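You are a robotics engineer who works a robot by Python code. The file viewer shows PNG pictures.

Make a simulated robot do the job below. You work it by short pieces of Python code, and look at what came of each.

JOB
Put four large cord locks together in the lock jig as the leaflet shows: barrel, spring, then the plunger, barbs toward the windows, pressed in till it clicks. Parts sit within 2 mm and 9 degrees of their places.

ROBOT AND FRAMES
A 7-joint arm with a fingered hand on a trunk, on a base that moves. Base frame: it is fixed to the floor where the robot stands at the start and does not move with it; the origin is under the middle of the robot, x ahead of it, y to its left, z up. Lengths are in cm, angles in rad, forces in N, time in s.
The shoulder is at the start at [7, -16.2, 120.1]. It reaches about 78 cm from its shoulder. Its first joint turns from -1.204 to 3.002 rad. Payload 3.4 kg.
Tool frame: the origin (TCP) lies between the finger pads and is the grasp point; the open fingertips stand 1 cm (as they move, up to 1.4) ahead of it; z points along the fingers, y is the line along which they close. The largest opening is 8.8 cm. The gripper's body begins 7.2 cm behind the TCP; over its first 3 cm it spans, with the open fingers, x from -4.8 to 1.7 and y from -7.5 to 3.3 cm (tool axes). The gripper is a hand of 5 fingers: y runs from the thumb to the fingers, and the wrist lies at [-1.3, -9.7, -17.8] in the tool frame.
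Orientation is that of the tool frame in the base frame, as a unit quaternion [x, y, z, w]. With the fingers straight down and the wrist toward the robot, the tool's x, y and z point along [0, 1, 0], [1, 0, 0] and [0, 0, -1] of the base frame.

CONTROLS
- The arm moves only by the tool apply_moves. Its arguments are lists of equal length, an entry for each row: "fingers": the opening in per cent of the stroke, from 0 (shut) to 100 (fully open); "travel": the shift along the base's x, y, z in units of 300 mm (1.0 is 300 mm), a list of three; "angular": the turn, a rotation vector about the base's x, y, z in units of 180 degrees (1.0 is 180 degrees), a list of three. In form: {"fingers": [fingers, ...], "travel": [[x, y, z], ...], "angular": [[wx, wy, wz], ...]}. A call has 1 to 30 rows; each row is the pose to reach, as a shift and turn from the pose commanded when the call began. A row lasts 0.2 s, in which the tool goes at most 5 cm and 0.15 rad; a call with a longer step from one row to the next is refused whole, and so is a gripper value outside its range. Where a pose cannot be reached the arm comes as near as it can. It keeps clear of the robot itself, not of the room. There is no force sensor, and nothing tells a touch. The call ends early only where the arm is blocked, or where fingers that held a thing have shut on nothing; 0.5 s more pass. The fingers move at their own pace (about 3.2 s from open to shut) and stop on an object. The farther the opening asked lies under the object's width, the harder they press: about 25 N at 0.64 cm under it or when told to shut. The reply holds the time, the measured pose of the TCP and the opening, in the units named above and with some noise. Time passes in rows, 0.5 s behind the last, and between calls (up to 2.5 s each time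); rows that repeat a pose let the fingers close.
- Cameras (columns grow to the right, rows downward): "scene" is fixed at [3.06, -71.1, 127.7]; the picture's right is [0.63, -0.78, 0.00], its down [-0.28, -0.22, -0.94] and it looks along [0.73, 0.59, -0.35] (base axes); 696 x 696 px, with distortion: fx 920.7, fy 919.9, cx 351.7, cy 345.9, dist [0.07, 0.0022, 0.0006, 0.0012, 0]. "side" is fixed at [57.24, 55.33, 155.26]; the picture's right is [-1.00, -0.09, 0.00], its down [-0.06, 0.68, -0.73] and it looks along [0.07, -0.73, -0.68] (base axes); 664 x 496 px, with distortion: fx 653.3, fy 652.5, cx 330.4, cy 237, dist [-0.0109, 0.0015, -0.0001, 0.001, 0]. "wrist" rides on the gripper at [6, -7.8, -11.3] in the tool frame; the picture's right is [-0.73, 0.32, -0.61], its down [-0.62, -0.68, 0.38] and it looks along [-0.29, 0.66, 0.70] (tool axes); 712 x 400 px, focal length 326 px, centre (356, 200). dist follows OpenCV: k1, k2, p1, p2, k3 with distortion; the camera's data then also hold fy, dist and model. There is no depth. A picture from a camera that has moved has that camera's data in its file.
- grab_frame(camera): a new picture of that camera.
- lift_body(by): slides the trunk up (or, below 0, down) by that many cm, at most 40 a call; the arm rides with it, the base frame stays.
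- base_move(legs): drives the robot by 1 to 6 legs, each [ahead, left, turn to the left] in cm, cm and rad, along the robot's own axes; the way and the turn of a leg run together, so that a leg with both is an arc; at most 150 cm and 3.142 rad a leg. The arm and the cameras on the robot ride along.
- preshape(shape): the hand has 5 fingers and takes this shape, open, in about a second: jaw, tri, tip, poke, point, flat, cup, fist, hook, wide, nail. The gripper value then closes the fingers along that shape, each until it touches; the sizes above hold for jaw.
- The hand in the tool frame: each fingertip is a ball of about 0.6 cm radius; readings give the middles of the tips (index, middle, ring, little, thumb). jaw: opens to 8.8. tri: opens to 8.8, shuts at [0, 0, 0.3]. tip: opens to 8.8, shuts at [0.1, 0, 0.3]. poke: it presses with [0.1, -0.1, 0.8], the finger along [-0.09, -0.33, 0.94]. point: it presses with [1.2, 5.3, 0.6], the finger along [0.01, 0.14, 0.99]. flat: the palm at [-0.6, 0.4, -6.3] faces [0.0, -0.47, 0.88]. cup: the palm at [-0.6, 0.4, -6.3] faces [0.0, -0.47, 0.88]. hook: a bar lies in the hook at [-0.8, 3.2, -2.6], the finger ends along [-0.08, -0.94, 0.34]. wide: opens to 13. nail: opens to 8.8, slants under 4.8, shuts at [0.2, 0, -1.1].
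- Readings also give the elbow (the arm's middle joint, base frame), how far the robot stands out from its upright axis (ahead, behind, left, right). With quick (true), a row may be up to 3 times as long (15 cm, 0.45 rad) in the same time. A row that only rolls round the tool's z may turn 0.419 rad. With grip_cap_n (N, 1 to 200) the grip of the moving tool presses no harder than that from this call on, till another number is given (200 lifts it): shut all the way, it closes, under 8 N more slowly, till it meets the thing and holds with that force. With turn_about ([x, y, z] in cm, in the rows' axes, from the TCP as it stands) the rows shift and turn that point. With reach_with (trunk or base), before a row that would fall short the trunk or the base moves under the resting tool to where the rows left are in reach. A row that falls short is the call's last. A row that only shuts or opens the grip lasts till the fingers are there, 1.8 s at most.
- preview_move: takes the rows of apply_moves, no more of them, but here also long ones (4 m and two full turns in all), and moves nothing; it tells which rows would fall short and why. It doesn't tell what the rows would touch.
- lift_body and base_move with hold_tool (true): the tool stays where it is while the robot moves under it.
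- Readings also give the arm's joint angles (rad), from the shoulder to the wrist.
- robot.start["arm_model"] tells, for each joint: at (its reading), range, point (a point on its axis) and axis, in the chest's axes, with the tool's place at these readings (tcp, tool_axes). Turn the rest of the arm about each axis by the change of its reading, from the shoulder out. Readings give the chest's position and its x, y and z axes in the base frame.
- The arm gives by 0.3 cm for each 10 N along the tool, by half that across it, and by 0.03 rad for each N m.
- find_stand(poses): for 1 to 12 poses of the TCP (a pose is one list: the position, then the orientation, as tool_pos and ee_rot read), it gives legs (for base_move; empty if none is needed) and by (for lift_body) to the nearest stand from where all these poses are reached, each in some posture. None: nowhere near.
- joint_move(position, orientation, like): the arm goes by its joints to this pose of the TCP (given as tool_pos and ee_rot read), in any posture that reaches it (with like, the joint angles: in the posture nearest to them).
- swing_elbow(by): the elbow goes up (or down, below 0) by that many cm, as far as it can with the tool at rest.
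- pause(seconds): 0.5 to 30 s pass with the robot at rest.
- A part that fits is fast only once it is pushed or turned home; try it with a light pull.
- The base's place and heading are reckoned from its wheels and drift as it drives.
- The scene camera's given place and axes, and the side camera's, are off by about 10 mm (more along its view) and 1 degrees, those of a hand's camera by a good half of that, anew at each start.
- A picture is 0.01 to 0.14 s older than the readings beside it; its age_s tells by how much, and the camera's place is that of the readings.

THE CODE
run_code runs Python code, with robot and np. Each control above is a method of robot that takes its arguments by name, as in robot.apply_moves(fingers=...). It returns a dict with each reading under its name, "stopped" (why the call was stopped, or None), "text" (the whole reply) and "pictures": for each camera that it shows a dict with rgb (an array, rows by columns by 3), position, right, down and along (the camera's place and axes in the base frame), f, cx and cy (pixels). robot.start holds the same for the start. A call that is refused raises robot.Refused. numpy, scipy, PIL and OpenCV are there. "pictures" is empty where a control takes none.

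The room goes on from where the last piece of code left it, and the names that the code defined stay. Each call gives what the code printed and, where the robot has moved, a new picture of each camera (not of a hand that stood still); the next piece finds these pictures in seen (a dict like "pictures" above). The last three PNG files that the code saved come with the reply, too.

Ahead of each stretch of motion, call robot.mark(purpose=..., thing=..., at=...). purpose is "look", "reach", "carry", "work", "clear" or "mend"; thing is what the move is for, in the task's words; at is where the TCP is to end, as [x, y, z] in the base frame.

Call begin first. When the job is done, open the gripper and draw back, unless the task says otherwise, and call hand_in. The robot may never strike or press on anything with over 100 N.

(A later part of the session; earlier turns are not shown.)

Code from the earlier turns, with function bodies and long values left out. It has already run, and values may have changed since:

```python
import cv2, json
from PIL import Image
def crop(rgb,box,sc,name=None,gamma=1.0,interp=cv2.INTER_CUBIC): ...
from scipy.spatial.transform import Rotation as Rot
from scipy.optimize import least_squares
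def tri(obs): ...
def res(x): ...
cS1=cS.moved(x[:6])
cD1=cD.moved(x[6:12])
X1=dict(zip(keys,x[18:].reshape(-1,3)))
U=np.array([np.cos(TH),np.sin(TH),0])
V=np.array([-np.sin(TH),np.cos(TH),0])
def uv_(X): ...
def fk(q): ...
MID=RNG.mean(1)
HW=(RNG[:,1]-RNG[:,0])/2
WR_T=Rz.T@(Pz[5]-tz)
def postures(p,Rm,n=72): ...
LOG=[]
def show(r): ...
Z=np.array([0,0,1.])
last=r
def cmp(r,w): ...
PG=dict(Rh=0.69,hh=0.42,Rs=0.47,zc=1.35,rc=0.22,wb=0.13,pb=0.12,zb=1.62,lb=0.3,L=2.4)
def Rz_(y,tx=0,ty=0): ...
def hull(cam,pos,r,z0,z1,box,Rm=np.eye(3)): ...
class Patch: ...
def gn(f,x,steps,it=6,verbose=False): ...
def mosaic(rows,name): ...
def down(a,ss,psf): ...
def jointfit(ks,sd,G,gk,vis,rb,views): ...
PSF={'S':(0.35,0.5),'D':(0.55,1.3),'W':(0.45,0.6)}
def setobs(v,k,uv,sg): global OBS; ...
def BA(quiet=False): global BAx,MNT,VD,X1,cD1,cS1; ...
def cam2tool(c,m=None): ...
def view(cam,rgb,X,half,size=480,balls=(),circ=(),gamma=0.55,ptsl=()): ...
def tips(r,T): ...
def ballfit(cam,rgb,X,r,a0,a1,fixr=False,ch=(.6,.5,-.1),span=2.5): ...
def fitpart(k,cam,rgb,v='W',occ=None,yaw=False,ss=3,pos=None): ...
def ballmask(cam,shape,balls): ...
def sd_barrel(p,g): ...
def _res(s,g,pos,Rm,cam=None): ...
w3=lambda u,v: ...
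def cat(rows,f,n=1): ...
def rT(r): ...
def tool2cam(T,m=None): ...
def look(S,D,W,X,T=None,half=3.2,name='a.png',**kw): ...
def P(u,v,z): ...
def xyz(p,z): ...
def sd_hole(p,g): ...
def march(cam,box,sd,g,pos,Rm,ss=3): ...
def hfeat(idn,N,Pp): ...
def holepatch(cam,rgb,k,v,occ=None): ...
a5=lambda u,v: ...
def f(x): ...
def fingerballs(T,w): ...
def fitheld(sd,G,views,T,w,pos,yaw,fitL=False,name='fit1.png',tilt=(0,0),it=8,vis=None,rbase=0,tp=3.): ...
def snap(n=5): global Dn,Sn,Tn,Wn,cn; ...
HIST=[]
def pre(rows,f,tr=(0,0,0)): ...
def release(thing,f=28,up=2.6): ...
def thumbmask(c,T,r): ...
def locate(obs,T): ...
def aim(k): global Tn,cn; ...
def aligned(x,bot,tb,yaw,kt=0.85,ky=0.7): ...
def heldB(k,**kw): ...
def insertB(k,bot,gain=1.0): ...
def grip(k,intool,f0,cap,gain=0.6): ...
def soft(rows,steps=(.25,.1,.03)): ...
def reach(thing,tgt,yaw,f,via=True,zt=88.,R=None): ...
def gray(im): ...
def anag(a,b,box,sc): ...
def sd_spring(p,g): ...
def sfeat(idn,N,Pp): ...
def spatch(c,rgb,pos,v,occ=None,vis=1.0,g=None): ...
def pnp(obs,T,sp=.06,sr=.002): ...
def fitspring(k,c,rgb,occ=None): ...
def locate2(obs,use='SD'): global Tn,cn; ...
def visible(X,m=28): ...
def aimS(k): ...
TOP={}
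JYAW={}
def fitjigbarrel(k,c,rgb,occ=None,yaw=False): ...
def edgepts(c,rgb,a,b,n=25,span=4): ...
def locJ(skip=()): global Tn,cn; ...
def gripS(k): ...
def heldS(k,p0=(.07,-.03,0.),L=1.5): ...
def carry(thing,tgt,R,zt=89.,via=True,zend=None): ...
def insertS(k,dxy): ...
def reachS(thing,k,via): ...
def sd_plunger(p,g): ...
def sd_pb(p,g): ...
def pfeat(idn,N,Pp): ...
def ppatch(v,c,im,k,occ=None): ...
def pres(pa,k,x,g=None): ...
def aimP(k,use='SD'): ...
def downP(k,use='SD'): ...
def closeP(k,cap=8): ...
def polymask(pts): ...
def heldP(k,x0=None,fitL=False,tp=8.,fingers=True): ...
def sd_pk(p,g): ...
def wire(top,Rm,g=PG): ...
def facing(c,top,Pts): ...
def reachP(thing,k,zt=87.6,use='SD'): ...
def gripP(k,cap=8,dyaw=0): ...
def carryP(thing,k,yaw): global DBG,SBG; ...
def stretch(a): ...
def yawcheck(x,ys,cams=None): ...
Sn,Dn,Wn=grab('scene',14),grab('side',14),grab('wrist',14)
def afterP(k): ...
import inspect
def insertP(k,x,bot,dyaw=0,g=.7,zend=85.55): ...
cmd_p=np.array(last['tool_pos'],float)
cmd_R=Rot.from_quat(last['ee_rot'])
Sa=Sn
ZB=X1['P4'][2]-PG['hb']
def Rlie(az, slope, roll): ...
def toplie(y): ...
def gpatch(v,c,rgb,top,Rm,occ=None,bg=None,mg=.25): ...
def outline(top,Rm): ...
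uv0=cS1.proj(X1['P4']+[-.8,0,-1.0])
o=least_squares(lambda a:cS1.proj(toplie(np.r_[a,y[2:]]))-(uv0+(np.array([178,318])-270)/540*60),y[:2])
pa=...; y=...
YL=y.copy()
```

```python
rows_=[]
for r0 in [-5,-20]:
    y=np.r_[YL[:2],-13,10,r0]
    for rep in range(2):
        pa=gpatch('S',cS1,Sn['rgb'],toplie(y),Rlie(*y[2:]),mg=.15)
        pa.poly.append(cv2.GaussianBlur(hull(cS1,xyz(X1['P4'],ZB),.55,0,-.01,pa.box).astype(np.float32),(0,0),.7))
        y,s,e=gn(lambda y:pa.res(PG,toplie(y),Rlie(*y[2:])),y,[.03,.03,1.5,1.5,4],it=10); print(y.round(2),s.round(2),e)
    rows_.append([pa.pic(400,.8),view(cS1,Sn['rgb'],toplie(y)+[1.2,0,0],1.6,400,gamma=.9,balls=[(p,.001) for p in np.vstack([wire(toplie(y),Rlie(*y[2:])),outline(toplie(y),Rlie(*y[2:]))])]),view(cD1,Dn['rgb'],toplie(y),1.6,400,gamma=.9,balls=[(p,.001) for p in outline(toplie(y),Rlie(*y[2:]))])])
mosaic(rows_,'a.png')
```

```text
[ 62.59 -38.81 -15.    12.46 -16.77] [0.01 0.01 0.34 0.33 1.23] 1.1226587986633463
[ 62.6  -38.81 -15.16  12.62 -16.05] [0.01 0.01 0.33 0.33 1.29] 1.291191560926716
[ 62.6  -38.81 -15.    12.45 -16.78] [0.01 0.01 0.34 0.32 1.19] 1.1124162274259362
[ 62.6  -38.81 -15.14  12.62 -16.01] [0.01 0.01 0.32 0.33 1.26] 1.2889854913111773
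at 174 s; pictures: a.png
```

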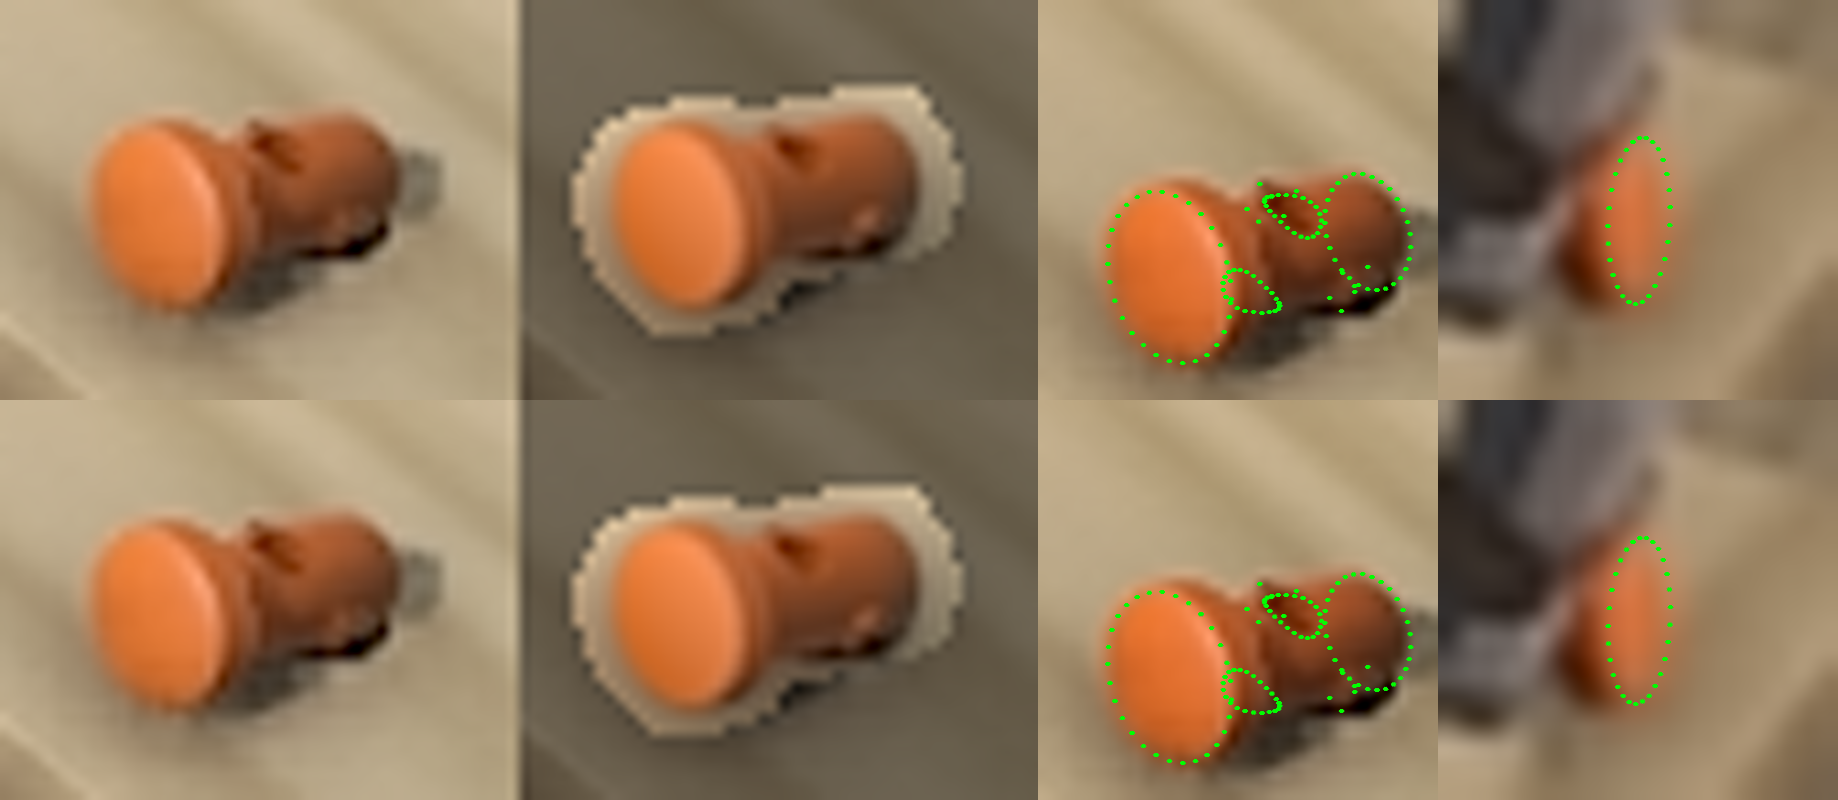

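```python
YL=y.copy(); TL=toplie(YL); RL=Rlie(*YL[2:]); RL0=Rlie(YL[2],YL[3],0)
CH=np.array(last['chest position']); qn=np.array(last['joint angles'])
def pickR(sg,th,y=None):
    y=YL if y is None else y
    a=np.radians(y[2]); ah=np.array([np.cos(a),np.sin(a),0]); zt=-Z*np.cos(np.radians(th))+ah*np.sin(np.radians(th)); yt=sg*np.cross(Z,ah); return np.c_[np.cross(yt,zt),yt,zt]
def allpost(p,Rm,dz=0,dxy=(0,0)):
    o=postures(p-CH-np.r_[dxy,dz],Rm,n=120)
    if o is None: return None
    Q,E=o; out=[]
    for fs in (0,1):
        for fw in (0,1):
            q=Q.copy()
            if fs: q[:,0]+=np.pi; q[:,1]=np.pi-q[:,1]; q[:,2]+=np.pi
            if fw: q[:,4]+=np.pi; q[:,5]*=-1; q[:,6]+=np.pi
            q=(q-MID+np.pi)%(2*np.pi)-np.pi+MID; m=(HW-np.abs(q-MID)).min(1)
            out+=[(m[i],q[i],E[i]+CH+np.r_[dxy,dz]) for i in range(len(q))]
    return out
def bm(p,Rm,dz=0,neg=True):
    o=allpost(p,Rm,dz)
    if o is None: return None
    return max([a for a in o if (a[1][5]<0 or not neg)],key=lambda a:a[0])
b=bm(cmd_p,cmd_R.as_matrix()); print('check',b,np.linalg.norm(fk(b[1])[0]+CH-cmd_p))
pp=TL-RL[:,2]*.85
for sg in (1,-1):
    for th in (0,15,30,45,60):
        Rp=pickR(sg,th); s='sg %d th %d:'%(sg,th)
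        for nm,p,Rm in [('pick',pp,Rp)]+[('jig%d'%f,TOP['H4']+1.5*Z,Rz_(JYAW['H4']+f)@RL.T@Rp) for f in (0,180)]:
            b=bm(p,Rm,neg=False); s+='\n    %s z %s y %s '%(nm,Rm[:,2].round(2),Rm[:,1].round(2))+('none' if b is None else 'm %.2f q %s el %s'%(b[0],b[1].round(2),np.round(uv_(b[2]),0)))
        print(s)
```

```text
check (np.float64(0.2332151158875977), array([ 1.68922545,  1.14786678, -2.29528031,  2.08996257,  0.5653003 , -1.18050488,  1.98820085]), array([ 41.32372422, -43.47543934, 120.13470796])) 0.1182207873618958
sg 1 th 0:
    pick z [ 0. -0. -1.] y [ 0.26  0.97 -0.  ] m 0.43 q [ 1.35  1.1  -2.13  1.04 -0.42  0.99  1.18] el [ 55. -24. 115.]
    jig0 z [-0.97  0.1  -0.22] y [ 0.1   0.99 -0.  ] none
    jig180 z [ 0.97 -0.1  -0.22] y [-0.1  -0.99 -0.  ] m 0.23 q [-0.21 -0.17 -0.45  1.73  1.53  1.18 -0.25] el [25. -1. 90.]
sg 1 th 15:
    pick z [ 0.25 -0.07 -0.97] y [ 0.26  0.97 -0.  ] m 0.70 q [ 1.15  1.28 -1.81  1.31 -0.59  0.71  1.1 ] el [ 51. -28. 115.]
    jig0 z [-0.88  0.09 -0.46] y [ 0.1   0.99 -0.  ] none
    jig180 z [ 0.88 -0.09 -0.46] y [-0.1  -0.99 -0.  ] m 0.16 q [-0.2  -0.24 -0.41  1.87 -1.4  -1.24  2.48] el [24.  1. 91.]
sg 1 th 30:
    pick z [ 0.48 -0.13 -0.87] y [ 0.26  0.97 -0.  ] m 0.96 q [ 0.78  1.38 -1.45  1.48 -0.49  0.46  0.8 ] el [ 48. -31. 114.]
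    jig0 z [-0.73  0.07 -0.68] y [ 0.1   0.99 -0.  ] m -0.04 q [ 1.4   0.33 -2.45  0.79 -0.02  1.45  1.82] el [ 61.  -2. 113.]
    jig180 z [ 0.73 -0.07 -0.68] y [-0.1  -0.99 -0.  ] m 0.04 q [-0.14 -0.33 -0.35  1.93  1.89  1.38 -1.03] el [25.  4. 91.]
sg 1 th 45:
    pick z [ 0.68 -0.18 -0.71] y [ 0.26  0.97 -0.  ] m 0.96 q [ 0.59  1.41 -1.39  1.56  0.31  0.33 -0.17] el [ 46. -32. 114.]
    jig0 z [-0.53  0.05 -0.84] y [ 0.1   0.99 -0.  ] m 0.33 q [ 1.48  0.54 -2.23  1.19 -0.37  1.08  1.88] el [ 61.  -8. 116.]
    jig180 z [ 0.53 -0.05 -0.84] y [-0.1  -0.99 -0.  ] m -0.02 q [ 1.72 -0.07 -2.59  1.92  1.27 -1.39 -2.34] el [ 58.   9. 122.]
sg 1 th 60:
    pick z [ 0.84 -0.23 -0.5 ] y [ 0.26  0.97 -0.  ] m 0.96 q [ 0.06  1.34 -0.88  1.55  0.74  0.43 -0.85] el [ 44. -32. 111.]
    jig0 z [-0.3   0.03 -0.95] y [ 0.1   0.99 -0.  ] m 0.56 q [ 1.4   0.73 -1.96  1.49 -0.84  0.86  2.08] el [ 60. -14. 115.]
    jig180 z [ 0.3  -0.03 -0.95] y [-0.1  -0.99 -0.  ] m 0.05 q [ 1.73  0.05 -2.48  1.84 -1.72  1.36  0.42] el [ 59.   6. 123.]
sg -1 th 0:
    pick z [ 0. -0. -1.] y [-0.26 -0.97  0.  ] m 0.19 q [ 1.55 -0.21  2.33  1.52 -2.53 -0.38  1.33] el [ 58.  10. 118.]
    jig0 z [-0.97  0.1  -0.22] y [-0.1  -0.99  0.  ] none
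    jig180 z [ 0.97 -0.1  -0.22] y [0.1  0.99 0.  ] m 0.47 q [ 0.82  0.93 -1.91  2.05 -1.13 -0.91  0.65] el [ 53. -22. 106.]
sg -1 th 15:
    pick z [ 0.25 -0.07 -0.97] y [-0.26 -0.97  0.  ] m 0.16 q [ 1.57 -0.23  2.41  1.71 -0.94 -0.06 -0.09] el [ 57.  11. 118.]
    jig0 z [-0.88  0.09 -0.46] y [-0.1  -0.99  0.  ] none
    jig180 z [ 0.88 -0.09 -0.46] y [0.1  0.99 0.  ] m 0.36 q [ 1.16  0.92 -2.18  2.15 -0.79 -0.87  0.72] el [ 56. -20. 111.]
sg -1 th 30:
    pick z [ 0.48 -0.13 -0.87] y [-0.26 -0.97  0.  ] m 0.20 q [ 0.22 -0.19  0.6   1.83  2.4   1.21 -1.78] el [38.  2. 91.]
    jig0 z [-0.73  0.07 -0.68] y [-0.1  -0.99  0.  ] m -0.34 q [ 1.43 -0.39  2.72  0.63  3.13 -1.75  1.63] el [ 53.  15. 114.]
    jig180 z [ 0.73 -0.07 -0.68] y [0.1  0.99 0.  ] m 0.34 q [ 1.33  0.93 -2.2   2.17 -0.42 -0.66  0.69] el [ 57. -20. 114.]
sg -1 th 45:
    pick z [ 0.68 -0.18 -0.71] y [-0.26 -0.97  0.  ] m 0.34 q [ 0.   -0.05  0.4   1.86 -0.67 -1.07  1.77] el [33. -4. 89.]
    jig0 z [-0.53  0.05 -0.84] y [-0.1  -0.99  0.  ] m -0.12 q [ 1.64 -0.09 -2.69  1.09  2.31 -1.53  2.25] el [ 58.  10. 120.]
    jig180 z [ 0.53 -0.05 -0.84] y [0.1  0.99 0.  ] m 0.39 q [ 1.4   0.95 -2.13  2.12  0.16 -0.45  0.39] el [ 58. -20. 115.]
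sg -1 th 60:
    pick z [ 0.84 -0.23 -0.5 ] y [-0.26 -0.97  0.  ] m 0.48 q [-0.15  0.11  0.22  1.81 -0.81 -0.94  2.32] el [ 30. -10.  90.]
    jig0 z [-0.3   0.03 -0.95] y [-0.1  -0.99  0.  ] m 0.02 q [ 1.72  0.02 -2.54  1.39  2.03 -1.38  2.65] el [ 59.   7. 122.]
    jig180 z [ 0.3  -0.03 -0.95] y [0.1  0.99 0.  ] m 0.52 q [ 1.42  0.93 -2.03  2.    1.07 -0.39 -0.28] el [ 58. -20. 116.]
at 174 s; pictures: none, as the robot has not moved
```

```python
def grid(rgb,b,sc,g=.7,step=20):
    a=np.ascontiguousarray(crop(rgb,b,sc,None,g))
    for xx in range((b[0]//step+1)*step,b[2],step): cv2.putText(a,str(xx),(int((xx-b[0]+.5)*sc)-12,12),0,.4,(255,255,0),1); 
    for yy in range((b[1]//step+1)*step,b[3],step):
        cv2.putText(a,str(yy),(0,int((yy-b[1]+.5)*sc)+4),0,.4,(255,255,0),1)
        for xx in range((b[0]//step+1)*step,b[2],step): cv2.circle(a,(int((xx-b[0]+.5)*sc),int((yy-b[1]+.5)*sc)),1,(0,255,0),-1)
    return a
mosaic([[grid(Dn['rgb'],[310,90,540,290],6)]],'a.png')
mosaic([[grid(Sn['rgb'],[180,400,660,696],3)]],'b.png')
```

```text
at 174 s; pictures: a.png, b.png
```

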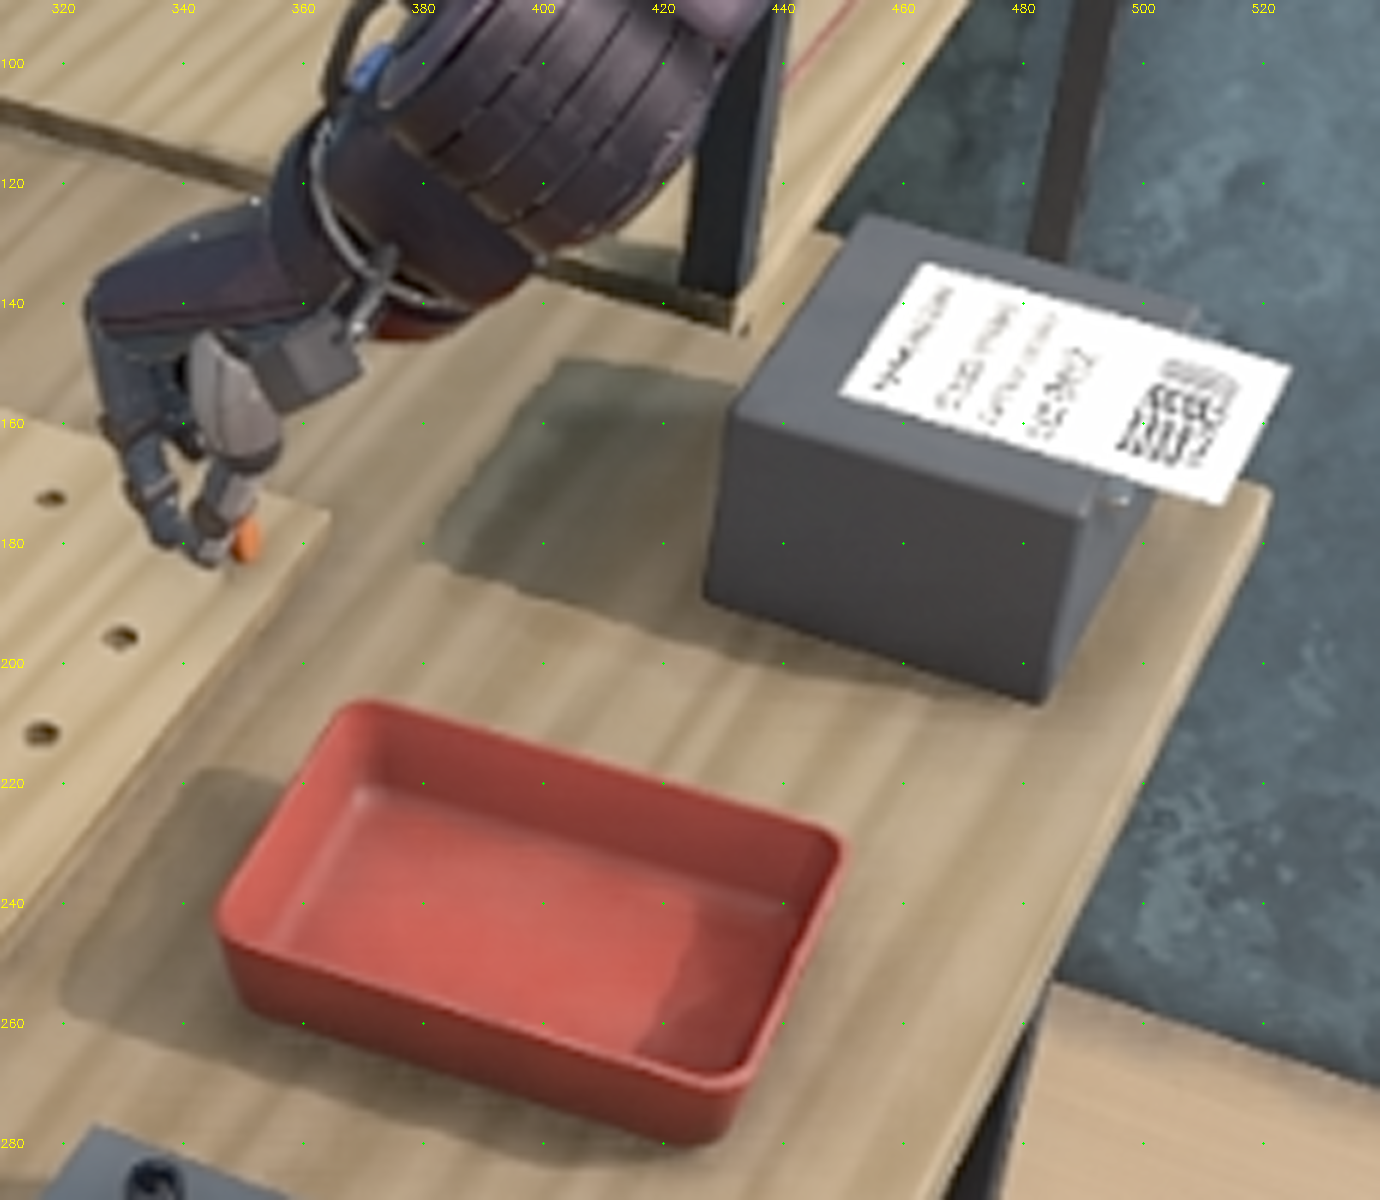

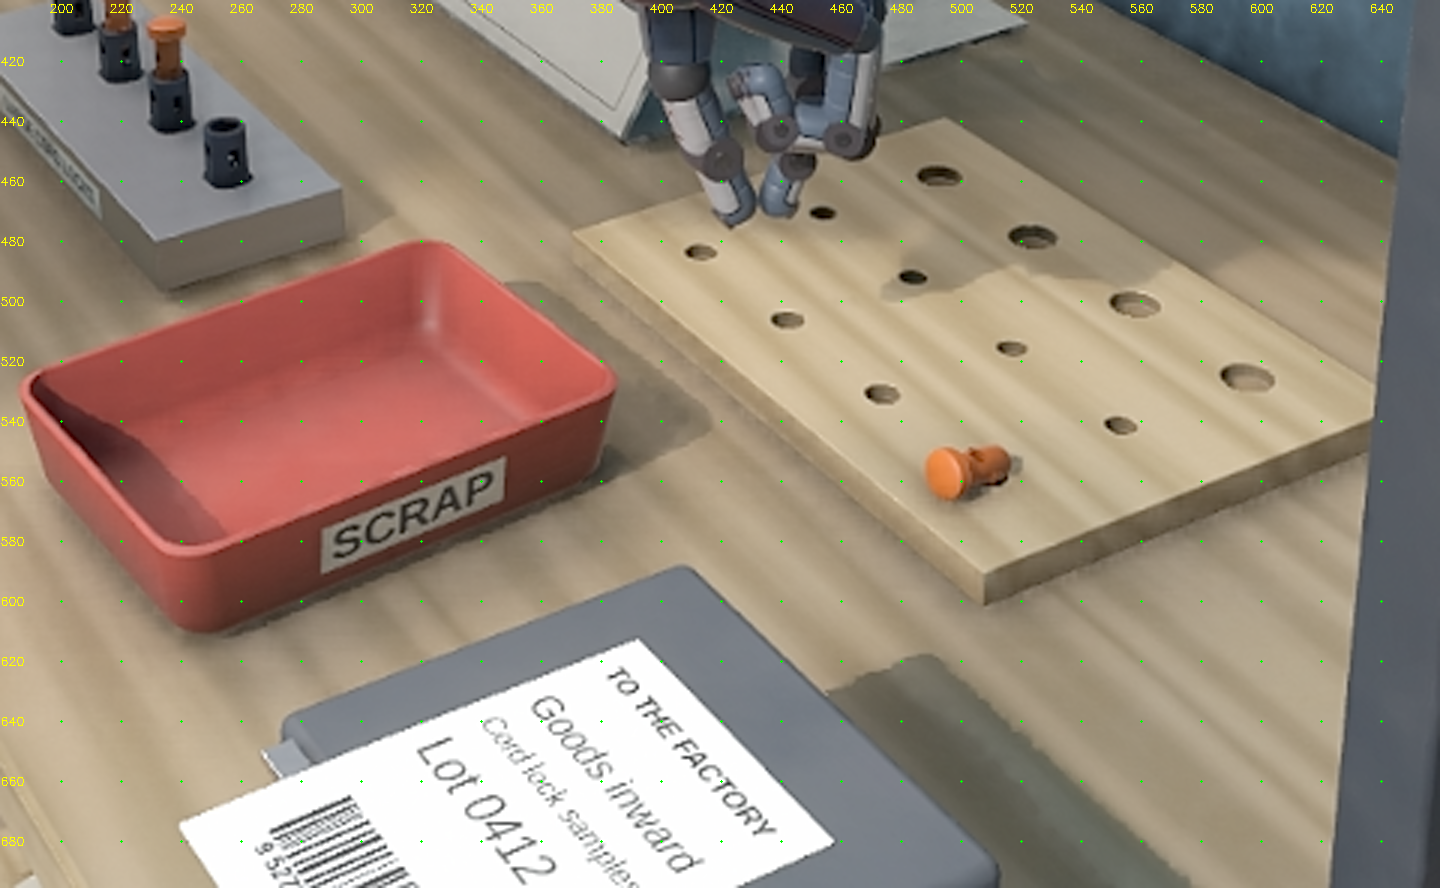

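```python
dp=lambda x,y:np.array([310+x/6-.5,90+y/6-.5]); sp=lambda x,y:np.array([180+x/3-.5,400+y/3-.5])
for nm,a,b in [('far-left',dp(730,412),sp(688,562)),('near-left',dp(1080,515),sp(280,720)),('far-right',dp(865,210),sp(1000,868)),('paper',dp(838,395),sp(638,640))]:
    X,e=tri([(cD1,a),(cS1,b)]); print(nm,X.round(1),np.round(uv_(X),1),e)
CAMT=np.array([6,-7.8,-11.3])
for th in (25,30,35,40,45,50):
    Rp=pickR(1,th); tcp=pp+.1*Z-Rp@[.05,0,.28]; print(th,'cam',np.round(uv_(tcp+Rp@CAMT),1),'wrist',np.round(uv_(tcp+Rp@WR_T),1))
# camera body overlay
def cambox(T,ext):
    c=tool2cam(T); return np.array([c.C+c.R@[a,b,d] for a in np.linspace(-ext[0],ext[0],2) for b in np.linspace(-ext[1],ext[1],2) for d in np.linspace(ext[2],ext[3],5)])
ims=[]
for h in [HIST[-1],[h for h in HIST if abs(h[3][0][1]+34.66)<.2 and abs(h[3][0][0]-66.2)<.3][-1],[h for h in HIST if abs(h[3][0][1]+5.5)<.4][-1]]:
    T=h[3]; c=tool2cam(T); ims.append([view(cc,im['rgb'],c.C,9,560,balls=[(p,.001) for p in cambox(T,[1.5,1.5,-3,0])]) for cc,im in [(cS1,h[0]),(cD1,h[1])]])
mosaic([[i[0] for i in ims],[i[1] for i in ims]],'a.png')
```

```text
far-left [ 48.8 -39.6  87.3] [ 59.9 -19.   87.3] [array([-0.2, -0.2]), array([-0.5,  0.4])]
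near-left [ 38.9 -35.6  87.3] [ 49.2 -18.9  87.3] [array([0.4, 0.3]), array([ 1. , -0.6])]
far-right [ 44.4 -50.6  87.4] [ 59.8 -30.8  87.4] [array([0.2, 0.3]), array([ 0.9, -0.7])]
paper [ 45.6 -40.5  87.5] [ 57.3 -21.   87.5] [array([0.1, 0.1]), array([ 0.2, -0.1])]
25 cam [ 63.9 -22.   89.9] wrist [ 68.  -23.4  98.8]
30 cam [ 63.3 -22.   89. ] wrist [ 66.5 -23.6  98.2]
35 cam [ 62.7 -22.1  88. ] wrist [ 65.1 -23.7  97.4]
40 cam [ 62.2 -22.2  86.9] wrist [ 63.8 -23.9  96.6]
45 cam [ 61.8 -22.2  85.9] wrist [ 62.6 -24.   95.6]
50 cam [ 61.5 -22.2  84.8] wrist [ 61.4 -24.1  94.5]
at 174 s; pictures: a.png
```

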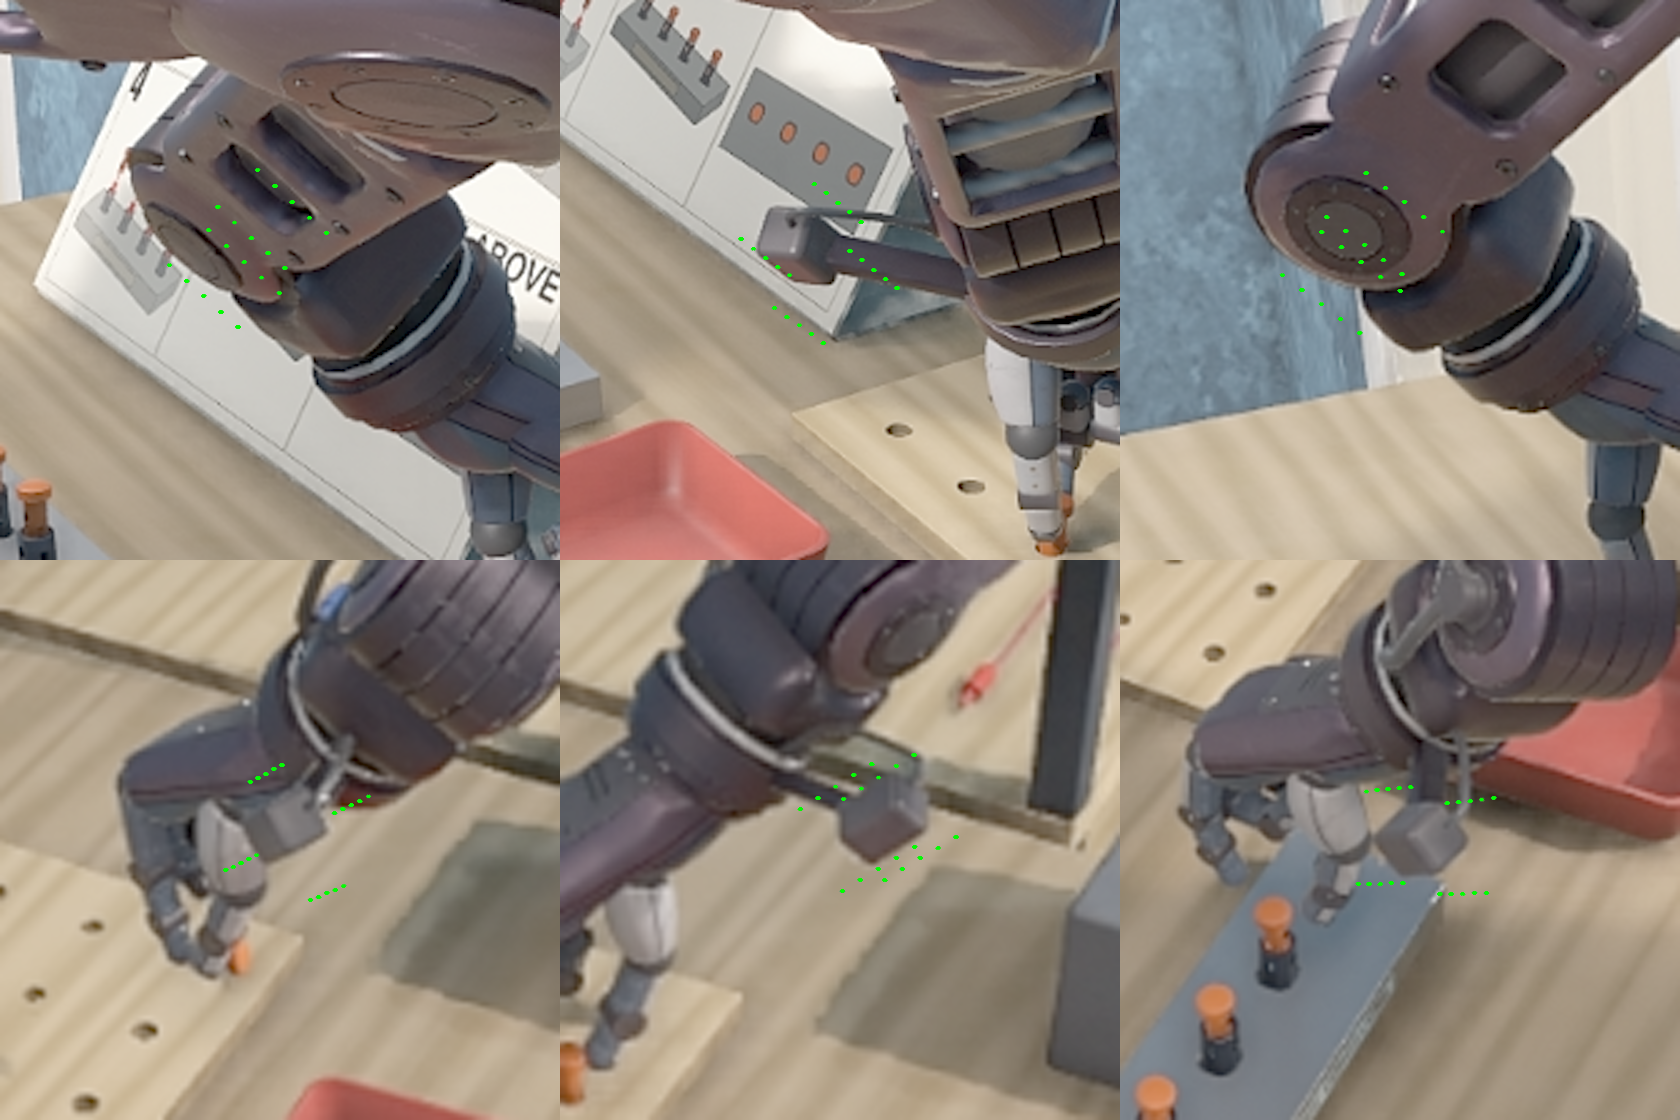

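```python
def bm2(p,Rm,dz=0,sgn=1):
    o=allpost(p,Rm,dz)
    if o is None: return None
    o=[a for a in o if a[1][5]*sgn>0 and a[2][2]>100 and a[1][2]<0]
    return max(o,key=lambda a:a[0]) if o else None
def camclear(tcp,Rp):
    c=tool2cam((tcp,Rp)); g=np.array([c.C+c.R@[a,b,d] for a in np.linspace(-1.2,1.2,5) for b in np.linspace(-1.2,1.2,5) for d in np.linspace(-2.5,0,5)])
    u,v,z=g@U,g@V,g[:,2]; return np.linalg.norm(np.c_[np.maximum(u-60,0)+np.maximum(45-u,0),np.maximum(v+18.8,0)+np.maximum(-31-v,0),np.maximum(z-87.5,0)],axis=1).min()
for th in (28,30,32,34,36):
    Rp=pickR(1,th); print('th',th,'cam clearance',camclear(pp+.1*Z-Rp@[.05,0,.28],Rp).round(2))
for th in (30,33):
    Rp=pickR(1,th)
    for psi in (20,0,-10,-20,-40,-60,-90,-120,-150,-180):
        Rm=Rz_(JYAW['H4']+psi)@RL.T@Rp; s='th %d psi %4d'%(th,psi)
        for dz in (-8,0,4,8):
            b=bm2(TOP['H4']+1.5*Z,Rm,dz); s+='  dz%d:'%dz+(' none' if b is None else '%5.2f'%b[0])
        b=bm2(TOP['H4']+1.5*Z,Rm,0); print(s,b[1].round(2),np.round(uv_(b[2])),'wr',np.round(uv_(TOP['H4']+1.5*Z+Rm@WR_T)))
print('case B pick in this branch')
for th in (0,15,25,30):
    Rp=pickR(-1,th); s='th %d'%th
    for dz in (-20,-10,0,10,20):
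        b=bm2(pp,Rp,dz,-1); s+='  dz%d:'%dz+(' none' if b is None else '%5.2f'%b[0])
    b=bm2(pp,Rp,0,-1); print(s,b[1].round(2))
```

```text
th 28 cam clearance 2.84
th 30 cam clearance 2.33
th 32 cam clearance 1.82
th 34 cam clearance 1.32
th 36 cam clearance 0.78
Traceback (most recent call last):
  File "code105", line 17, in <module>
    b=bm2(TOP['H4']+1.5*Z,Rm,0); print(s,b[1].round(2),np.round(uv_(b[2])),'wr',np.round(uv_(TOP['H4']+1.5*Z+Rm@WR_T)))
                                         ~^^^
TypeError: 'NoneType' object is not subscriptable
at 174 s; pictures: none, as the robot has not moved
```

```python
for th in (31,34):
    Rp=pickR(1,th)
    for psi in (10,0,-10,-20,-40,-60,-90,-120,-150,-180):
        Rm=Rz_(JYAW['H4']+psi)@RL.T@Rp; s='th %d psi %4d'%(th,psi)
        for dz in (-8,0,2,4):
            b=bm2(TOP['H4']+1.5*Z,Rm,dz); s+='  dz%d:'%dz+(' none' if b is None else '%5.2f'%b[0])
        b=bm2(TOP['H4']+1.5*Z,Rm,0)
        print(s,*(() if b is None else (b[1].round(2),np.round(uv_(b[2])),'wr',np.round(uv_(TOP['H4']+1.5*Z+Rm@WR_T)))))
print('case B pick in this branch')
for th in (0,15,25,30):
    Rp=pickR(-1,th); s='th %d'%th
    for dz in (-20,-10,0,10,20):
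        b=bm2(pp,Rp,dz,-1); s+='  dz%d:'%dz+(' none' if b is None else '%5.2f'%b[0])
    b=bm2(pp,Rp,0,-1); print(s,b[1].round(2))
```

```text
th 31 psi   10  dz-8:-0.11  dz0:-0.19  dz2:-0.25  dz4: none [ 1.38  0.21 -2.57  0.63  0.01  1.6   1.71] [ 60.   1. 112.] wr [79. 11. 97.]
th 31 psi    0  dz-8: 0.04  dz0:-0.01  dz2:-0.04  dz4:-0.10 [ 1.42  0.34 -2.46  0.82 -0.02  1.42  1.81] [ 61.  -3. 114.] wr [78.  8. 97.]
th 31 psi  -10  dz-8: 0.20  dz0: 0.17  dz2: 0.15  dz4: 0.12 [ 1.42  0.48 -2.34  0.99 -0.08  1.24  1.92] [ 61.  -7. 114.] wr [77.  5. 97.]
th 31 psi  -20  dz-8: 0.36  dz0: 0.35  dz2: 0.33  dz4: 0.31 [ 1.4   0.61 -2.21  1.15 -0.15  1.06  2.04] [ 61. -11. 114.] wr [75.  3. 97.]
th 31 psi  -40  dz-8: 0.49  dz0: 0.64  dz2: 0.69  dz4: 0.68 [ 1.22  0.86 -1.88  1.44 -0.43  0.71  2.37] [ 58. -18. 112.] wr [71. -1. 97.]
th 31 psi  -60  dz-8: 0.37  dz0: 0.58  dz2: 0.64  dz4: 0.70 [ 1.26  0.99 -1.99  1.71 -0.22  0.27  2.33] [ 56. -21. 113.] wr [65. -3. 97.]
th 31 psi  -90  dz-8: 0.23  dz0: 0.34  dz2: 0.41  dz4: 0.48 [ 0.14  0.9  -0.65  2.04 -2.52  0.55 -1.91] [ 44. -25. 100.] wr [57. -2. 97.]
th 31 psi -120  dz-8:-0.17  dz0: 0.02  dz2: 0.06  dz4: 0.11 [ 1.07  0.9  -2.    2.21  2.84  1.23 -0.25] [ 56. -20. 109.] wr [50.  3. 97.]
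th 31 psi -150  dz-8:-0.17  dz0:-0.21  dz2:-0.22  dz4:-0.22 [ 1.63  0.01 -2.78  2.17 -2.62  1.63  0.96] [ 59.   7. 119.] wr [46. 11. 97.]
th 31 psi -180  dz-8:-0.04  dz0:-0.11  dz2:-0.11  dz4:-0.13 [ 1.65 -0.17 -2.66  1.93 -1.98  1.52  1.1 ] [ 56.  12. 120.] wr [46. 19. 97.]
th 34 psi   10  dz-8:-0.04  dz0:-0.08  dz2:-0.12  dz4:-0.20 [ 1.44  0.24 -2.58  0.75  0.01  1.5   1.68] [ 60.   0. 114.] wr [78. 11. 98.]
th 34 psi    0  dz-8: 0.10  dz0: 0.08  dz2: 0.05  dz4: 0.02 [ 1.46  0.37 -2.47  0.91 -0.04  1.33  1.79] [ 61.  -3. 115.] wr [78.  8. 98.]
th 34 psi  -10  dz-8: 0.25  dz0: 0.24  dz2: 0.23  dz4: 0.20 [ 1.44  0.52 -2.29  1.07 -0.15  1.17  1.93] [ 61.  -8. 115.] wr [76.  5. 98.]
th 34 psi  -20  dz-8: 0.41  dz0: 0.40  dz2: 0.40  dz4: 0.38 [ 1.4   0.65 -2.16  1.21 -0.24  1.    2.07] [ 60. -12. 114.] wr [75.  3. 98.]
th 34 psi  -40  dz-8: 0.46  dz0: 0.61  dz2: 0.65  dz4: 0.71 [ 1.28  0.87 -1.95  1.49 -0.42  0.65  2.35] [ 58. -18. 113.] wr [70. -1. 98.]
th 34 psi  -60  dz-8: 0.29  dz0: 0.50  dz2: 0.60  dz4: 0.62 [ 1.27  0.99 -1.99  1.75 -0.42  0.22  2.5 ] [ 56. -22. 114.] wr [65. -2. 98.]
th 34 psi  -90  dz-8: 0.24  dz0: 0.30  dz2: 0.32  dz4: 0.40 [ 0.16  0.89 -0.66  2.06 -2.56  0.62 -1.89] [ 44. -25. 100.] wr [57. -2. 98.]
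th 34 psi -120  dz-8:-0.24  dz0:-0.05  dz2:-0.01  dz4: 0.04 [ 1.03  0.9  -1.92  2.22  2.92  1.24 -0.36] [ 55. -20. 109.] wr [50.  3. 98.]
th 34 psi -150  dz-8:-0.14  dz0:-0.18  dz2:-0.18  dz4:-0.19 [ 1.64  0.05 -2.74  2.17 -2.6   1.6   0.88] [ 60.   6. 120.] wr [46. 11. 98.]
th 34 psi -180  dz-8:-0.03  dz0:-0.09  dz2:-0.10  dz4:-0.10 [ 1.68 -0.16 -2.66  1.93 -1.95  1.47  1.05] [ 57.  12. 121.] wr [47. 19. 98.]
case B pick in this branch
th 0  dz-20:-0.11  dz-10:-0.02  dz0: 0.11  dz10: 0.25  dz20: none [ 1.61  0.82 -2.45  1.52  1.27 -1.28  2.7 ]
th 15  dz-20:-0.05  dz-10:-0.03  dz0: 0.01  dz10: 0.09  dz20: 0.34 [ 1.44  0.98 -2.2   1.71  0.87 -1.4   2.98]
th 25  dz-20:-0.05  dz-10:-0.05  dz0: 0.04  dz10: 0.11  dz20: 0.43 [ 1.58  0.91 -2.5   1.8   0.75 -1.31 -2.96]
th 30  dz-20: 0.06  dz-10:-0.04  dz0: 0.06  dz10: 0.19  dz20: 0.49 [ 1.55  0.91 -2.5   1.83  0.65 -1.34 -2.85]
at 174 s; pictures: none, as the robot has not moved
```

```python
TH=33.5; Rp=pickR(1,TH); AXD=.92
pp=TL-RL[:,2]*AXD; MIDT=np.array([.03,0,.26])
tcp_g=xyz(pp,ZB+.68)-Rp@MIDT; hov=tcp_g+[1.0,0.5,6.0]
o=[a for a in allpost(hov,Rp) if a[1][5]>0 and a[1][2]<0 and a[0]>.5]
for a in o[::2]: print(round(a[0],2),a[1].round(2),np.round(uv_(a[2])))
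def shelfd(E): return np.linalg.norm([max(62-E@U,0),max(E@V+33,0),max(E[2]-115,0)])
ql=min(o,key=lambda a:abs(a[1][2]+1.85))[1]; print(ql)
for t in np.linspace(0,1,11):
    q=qn+(ql-qn)*t; p_,R_,P_,A_=fk(q); p_=p_+CH; print(round(t,1),np.round(uv_(p_),1),'cam',np.round(uv_(p_+R_@CAMT),1),round(camclear(p_,R_),1),'elbow',np.round(uv_(P_[3]+CH),1),round(shelfd(P_[3]+CH),1),'wrist',np.round(uv_(P_[5]+CH),1),round(shelfd(P_[5]+CH),1),'fore',round(min(shelfd(CH+P_[3]+(P_[5]-P_[3])*s) for s in np.linspace(0,1,11)),1))
X,e=tri([(cD1,dp(712,290)),(cS1,np.array([640,480.]))]); 
def onz(c,uv,z): d=c.ray(np.array(uv,float)); return c.C+d*(z-c.C[2])/d[2]
print('post foot',[np.round(uv_(onz(cD1,dp(*a),z)),1) for a in [(682,288),(738,298)] for z in (80.3,83,86)])
print('post edge in scene',[np.round(uv_(onz(cS1,[640,480],z)),1) for z in (95,100,103,106)])
```

```text
0.52 [ 1.45  1.48 -2.04  1.65 -0.55  0.41  0.92] [ 47. -32. 118.]
0.87 [ 0.62  1.48 -1.14  1.65 -0.76  0.46  1.08] [ 46. -32. 117.]
0.87 [ 0.13  1.44 -0.58  1.65 -0.93  0.52  1.19] [ 45. -32. 115.]
0.82 [-0.05  1.37 -0.32  1.65 -1.06  0.59  1.28] [ 44. -32. 113.]
0.75 [-0.13  1.3  -0.17  1.65 -1.18  0.66  1.34] [ 43. -32. 111.]
0.67 [-0.15  1.23 -0.07  1.65 -1.28  0.74  1.38] [ 42. -32. 110.]
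[ 1.44684551  1.4826076  -2.04306211  1.64644836 -0.55127749  0.4087553   0.92061731]
0.0 [71.  -5.7 88.1] cam [65.   2.2 99.4] 23.0 elbow [ 53.8 -25.9 118.8] 11.5 wrist [ 61.2  -4.3 105.9] 28.7 fore 11.5
0.1 [73.2 -5.  88.5] cam [65.3  1.4 99.4] 22.3 elbow [ 53.2 -26.6 118.6] 11.5 wrist [ 62.1  -5.8 105.5] 27.2 fore 11.5
0.2 [75.1 -4.6 89.1] cam [65.3  0.3 99.3] 21.3 elbow [ 52.5 -27.3 118.5] 11.6 wrist [ 63.   -7.3 105.1] 25.7 fore 11.6
0.3 [76.6 -4.4 89.7] cam [65.2 -1.1 98.9] 20.0 elbow [ 51.8 -27.9 118.4] 11.9 wrist [ 63.8  -9.  104.8] 24.0 fore 11.6
0.4 [77.5 -4.5 90.2] cam [65.  -3.  98.3] 18.2 elbow [ 51.1 -28.6 118.3] 12.2 wrist [ 64.5 -10.7 104.5] 22.3 fore 11.5
0.5 [78.  -4.9 90.6] cam [64.8 -5.2 97.6] 15.7 elbow [ 50.4 -29.2 118.3] 12.7 wrist [ 65.1 -12.6 104.2] 20.4 fore 11.2
0.6 [78.  -5.6 90.7] cam [64.5 -7.8 96.8] 12.8 elbow [ 49.6 -29.8 118.3] 13.2 wrist [ 65.6 -14.5 104. ] 18.5 fore 10.9
0.7 [77.6 -6.7 90.4] cam [ 64.2 -10.8  95.9] 10.2 elbow [ 48.9 -30.3 118.2] 13.8 wrist [ 65.9 -16.5 103.8] 16.5 fore 10.3
0.8 [76.7 -8.1 89.9] cam [ 64.  -14.1  95.1] 8.3 elbow [ 48.1 -30.9 118.3] 14.4 wrist [ 66.2 -18.6 103.7] 14.4 fore 9.6
0.9 [ 75.5 -10.   89.1] cam [ 63.8 -17.6  94.5] 7.4 elbow [ 47.3 -31.4 118.3] 15.1 wrist [ 66.3 -20.7 103.6] 12.3 fore 8.7
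1.0 [ 73.9 -12.3  88. ] cam [ 63.6 -21.3  94.2] 6.8 elbow [ 46.5 -31.9 118.4] 15.9 wrist [ 66.3 -22.9 103.6] 10.1 fore 7.4
post foot [array([ 66.5, -34.2,  80.3]), array([ 65.4, -30.4,  83. ]), array([ 64. , -26.1,  86. ]), array([ 64.7, -34.6,  80.3]), array([ 63.5, -30.7,  83. ]), array([ 62.3, -26.4,  86. ])]
post edge in scene [array([ 74.8, -25.8,  95. ]), array([ 67.9, -31.9, 100. ]), array([ 63.7, -35.5, 103. ]), array([ 59.5, -39.1, 106. ])]
at 174 s; pictures: none, as the robot has not moved
```

```python
D00=robot.start['pictures']['side']['rgb']; S00=robot.start['pictures']['scene']['rgb']
mosaic([[grid(D00,[340,0,560,170],5),grid(S00,[560,200,696,370],5)]],'a.png')
Image.fromarray(np.asarray(S00,np.uint8)).save('b.png')
```

```text
at 174 s; pictures: a.png, b.png
```

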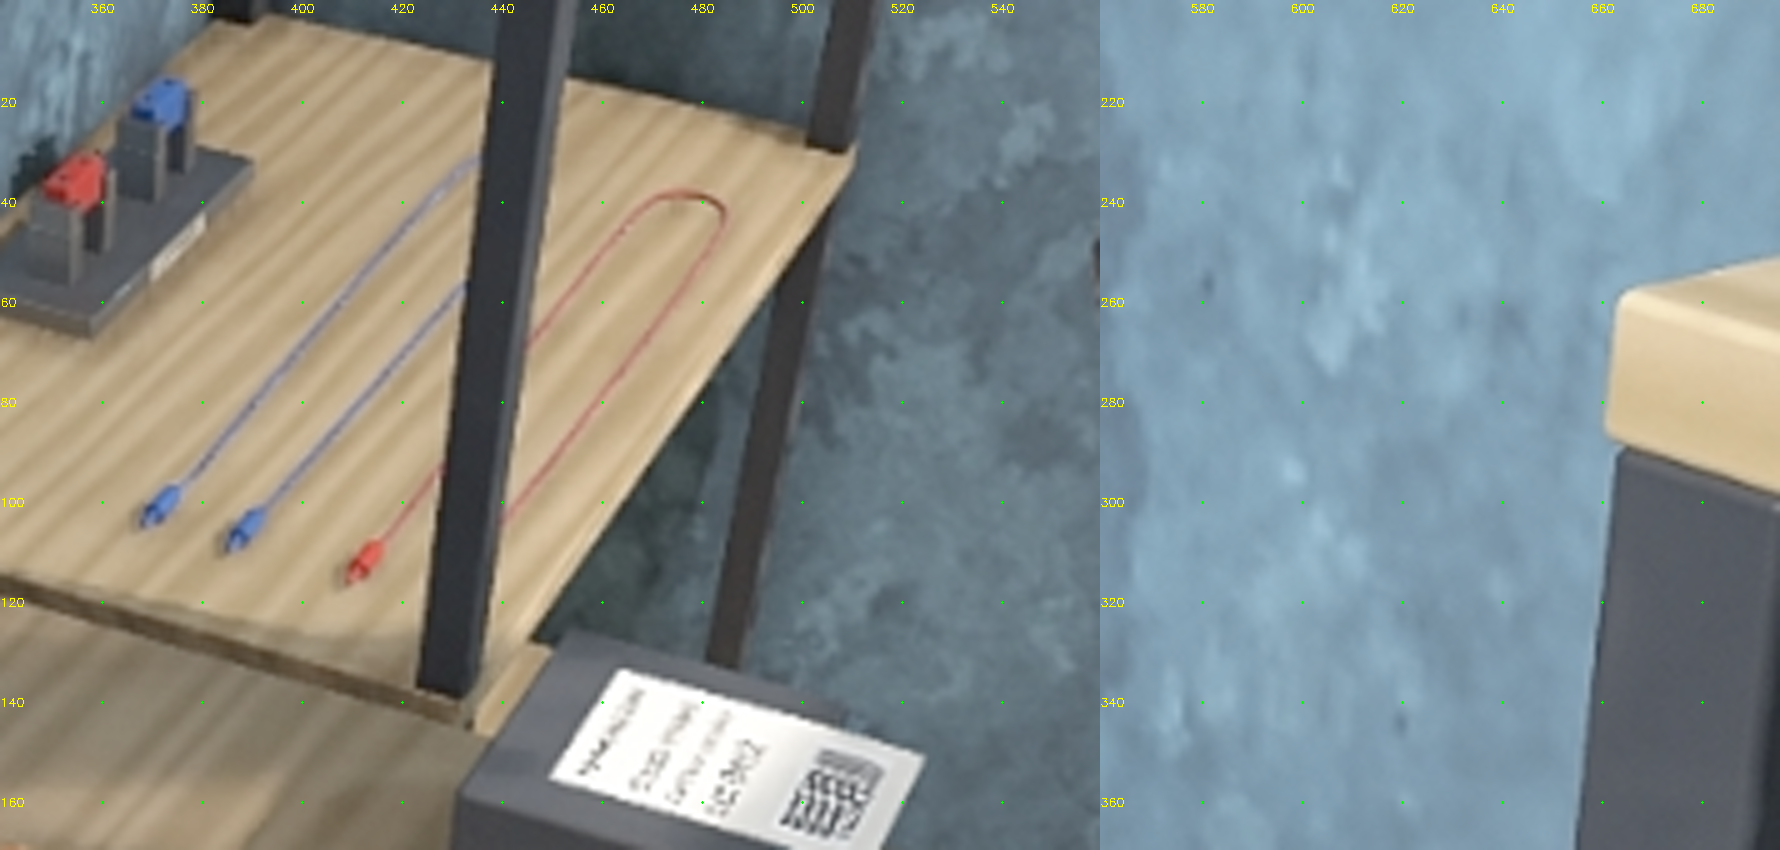

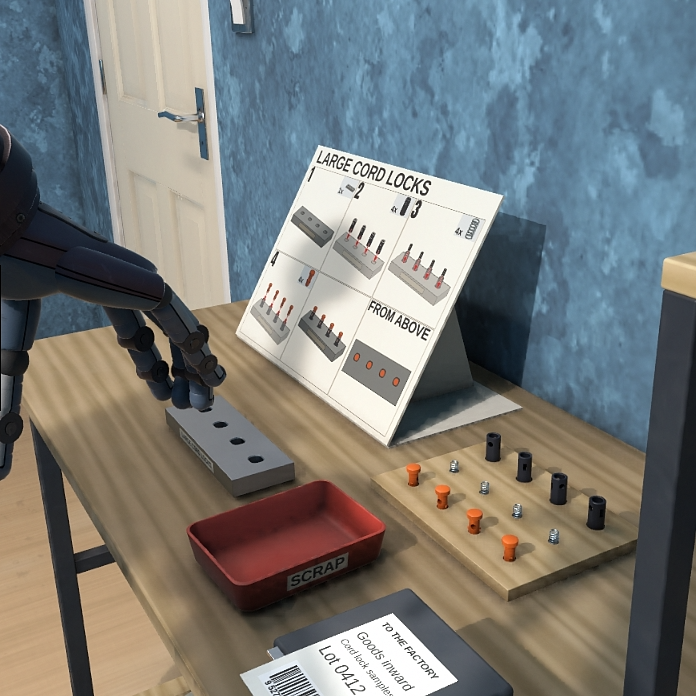

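```python
def cross2(a,b):
    d1=cD1.ray(np.array(a,float)); d2=cS1.ray(np.array(b,float)); t=np.linalg.solve(np.c_[d1[:2],-d2[:2]],(cS1.C-cD1.C)[:2]); return cD1.C+d1*t[0],cS1.C+d2*t[1]
for a,b in [((432.7,137.5),(662.5,290)),((450.1,0),(662.5,290)),((434,141),(662.5,257))]: print([np.round(uv_(p),1) for p in cross2(a,b)])
def fore(q,c=CH):
    P_=fk(q)[2]; return round(min(shelfd(c+P_[3]+(P_[5]-P_[3])*s) for s in np.linspace(0,1,11)),1)
print('earlier forearm distances',sorted([fore(np.array(l[2]['joint angles']),np.array(l[2]['chest position'])) for l in LOG])[:8])
for p_ in (hov,tcp_g):
    o=postures(p_-CH,Rp,n=360); Q,E=o
    oo=[a for a in allpost(p_,Rp) if a[1][5]>0 and a[1][2]<-1 and a[0]>.1]
    for a in oo: print(round(a[0],2),a[1].round(2),np.round(uv_(a[2])),fore(a[1]))
    print()
```

```text
[array([ 64.7, -34.8,  80.6]), array([ 64.7, -34.8, 113.2])]
[array([ 64.9, -34.6, 109. ]), array([ 64.9, -34.6, 113.1])]
[array([ 64.4, -34.8,  79.8]), array([ 64.4, -34.8, 115. ])]
earlier forearm distances [np.float64(10.4), np.float64(10.4), np.float64(10.6), np.float64(10.7), np.float64(11.2), np.float64(11.2), np.float64(11.2), np.float64(11.2)]
0.19 [ 1.74  1.46 -2.37  1.65 -0.43  0.39  0.83] [ 47. -32. 119.] 7.4
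0.52 [ 1.45  1.48 -2.04  1.65 -0.55  0.41  0.92] [ 47. -32. 118.] 7.4
0.87 [ 1.03  1.49 -1.59  1.65 -0.66  0.43  1.  ] [ 46. -32. 118.] 7.5
0.87 [ 0.62  1.48 -1.14  1.65 -0.76  0.46  1.08] [ 46. -32. 117.] 7.5

0.18 [ 1.5   1.34 -2.38  1.51  0.23  0.39  0.17] [ 50. -30. 118.] 7.4
0.34 [ 1.39  1.37 -2.23  1.51  0.1   0.38  0.27] [ 49. -30. 117.] 7.4
0.52 [ 1.24  1.38 -2.05  1.51 -0.03  0.38  0.38] [ 48. -30. 116.] 7.4
0.73 [ 1.07  1.4  -1.84  1.51 -0.16  0.38  0.48] [ 48. -31. 116.] 7.4
0.96 [ 0.88  1.4  -1.61  1.51 -0.29  0.39  0.58] [ 47. -31. 115.] 7.3
1.0 [ 0.69  1.4  -1.38  1.51 -0.41  0.4   0.67] [ 47. -31. 114.] 7.3
0.99 [ 0.51  1.39 -1.16  1.51 -0.52  0.42  0.76] [ 46. -31. 114.] 7.3
at 174 s; pictures: none, as the robot has not moved
```

```python
robot.mark(purpose='mend',thing='fourth plunger, lying on the board',at=tcp_g.round(1).tolist())
ql=np.array([1.3,1.485,-1.88,1.65,-.59,.42,.95])
r=robot.joint_move(position=hov.tolist(),orientation=Rot.from_matrix(Rp).as_quat().tolist(),like=ql.tolist())
last=r; cmd_p=hov.copy(); cmd_R=Rot.from_matrix(Rp); show(r); print(r['text'][-300:])
snap(4); look(Sn,Dn,Wn,pp,Tn,half=3,name='a.png',ptsl=np.vstack([wire(TL,RL),outline(TL,RL)]))
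```

```text
t 177.2 stop None pos [64.37, -38.47, 88.2] err [0.02 0.04 0.06] rerr [ 0.09 -0.06  0.04] gap 0.0 tips [0.19, 0.55, 0.33] [0.03, -0.36, 0.25] 
   q [1.306, 1.491, -1.885, 1.655, -0.606, 0.408, 0.969] elbow uv [ 46.3 -32.2 118.4] chest [19.46, -0.51, 120.32]
 -0.606, 0.408, 0.969]
elbow: [31.26, -46.9, 118.41]
trunk travel left (down, up): [-68.9, 25.1]
robot x, y, heading: [19.44, -0.25, 0.004]
stands out: [47.2, 26.1, 26.1, 53.8]
chest position: [19.46, -0.51, 120.32]
chest axes: [[1.0, 0.0037, -0.0001], [-0.0037, 1.0, 0.0025], [0.0002, -0.0025, 1.0]]
at 177 s; pictures: scene, wrist, side, a.png
```

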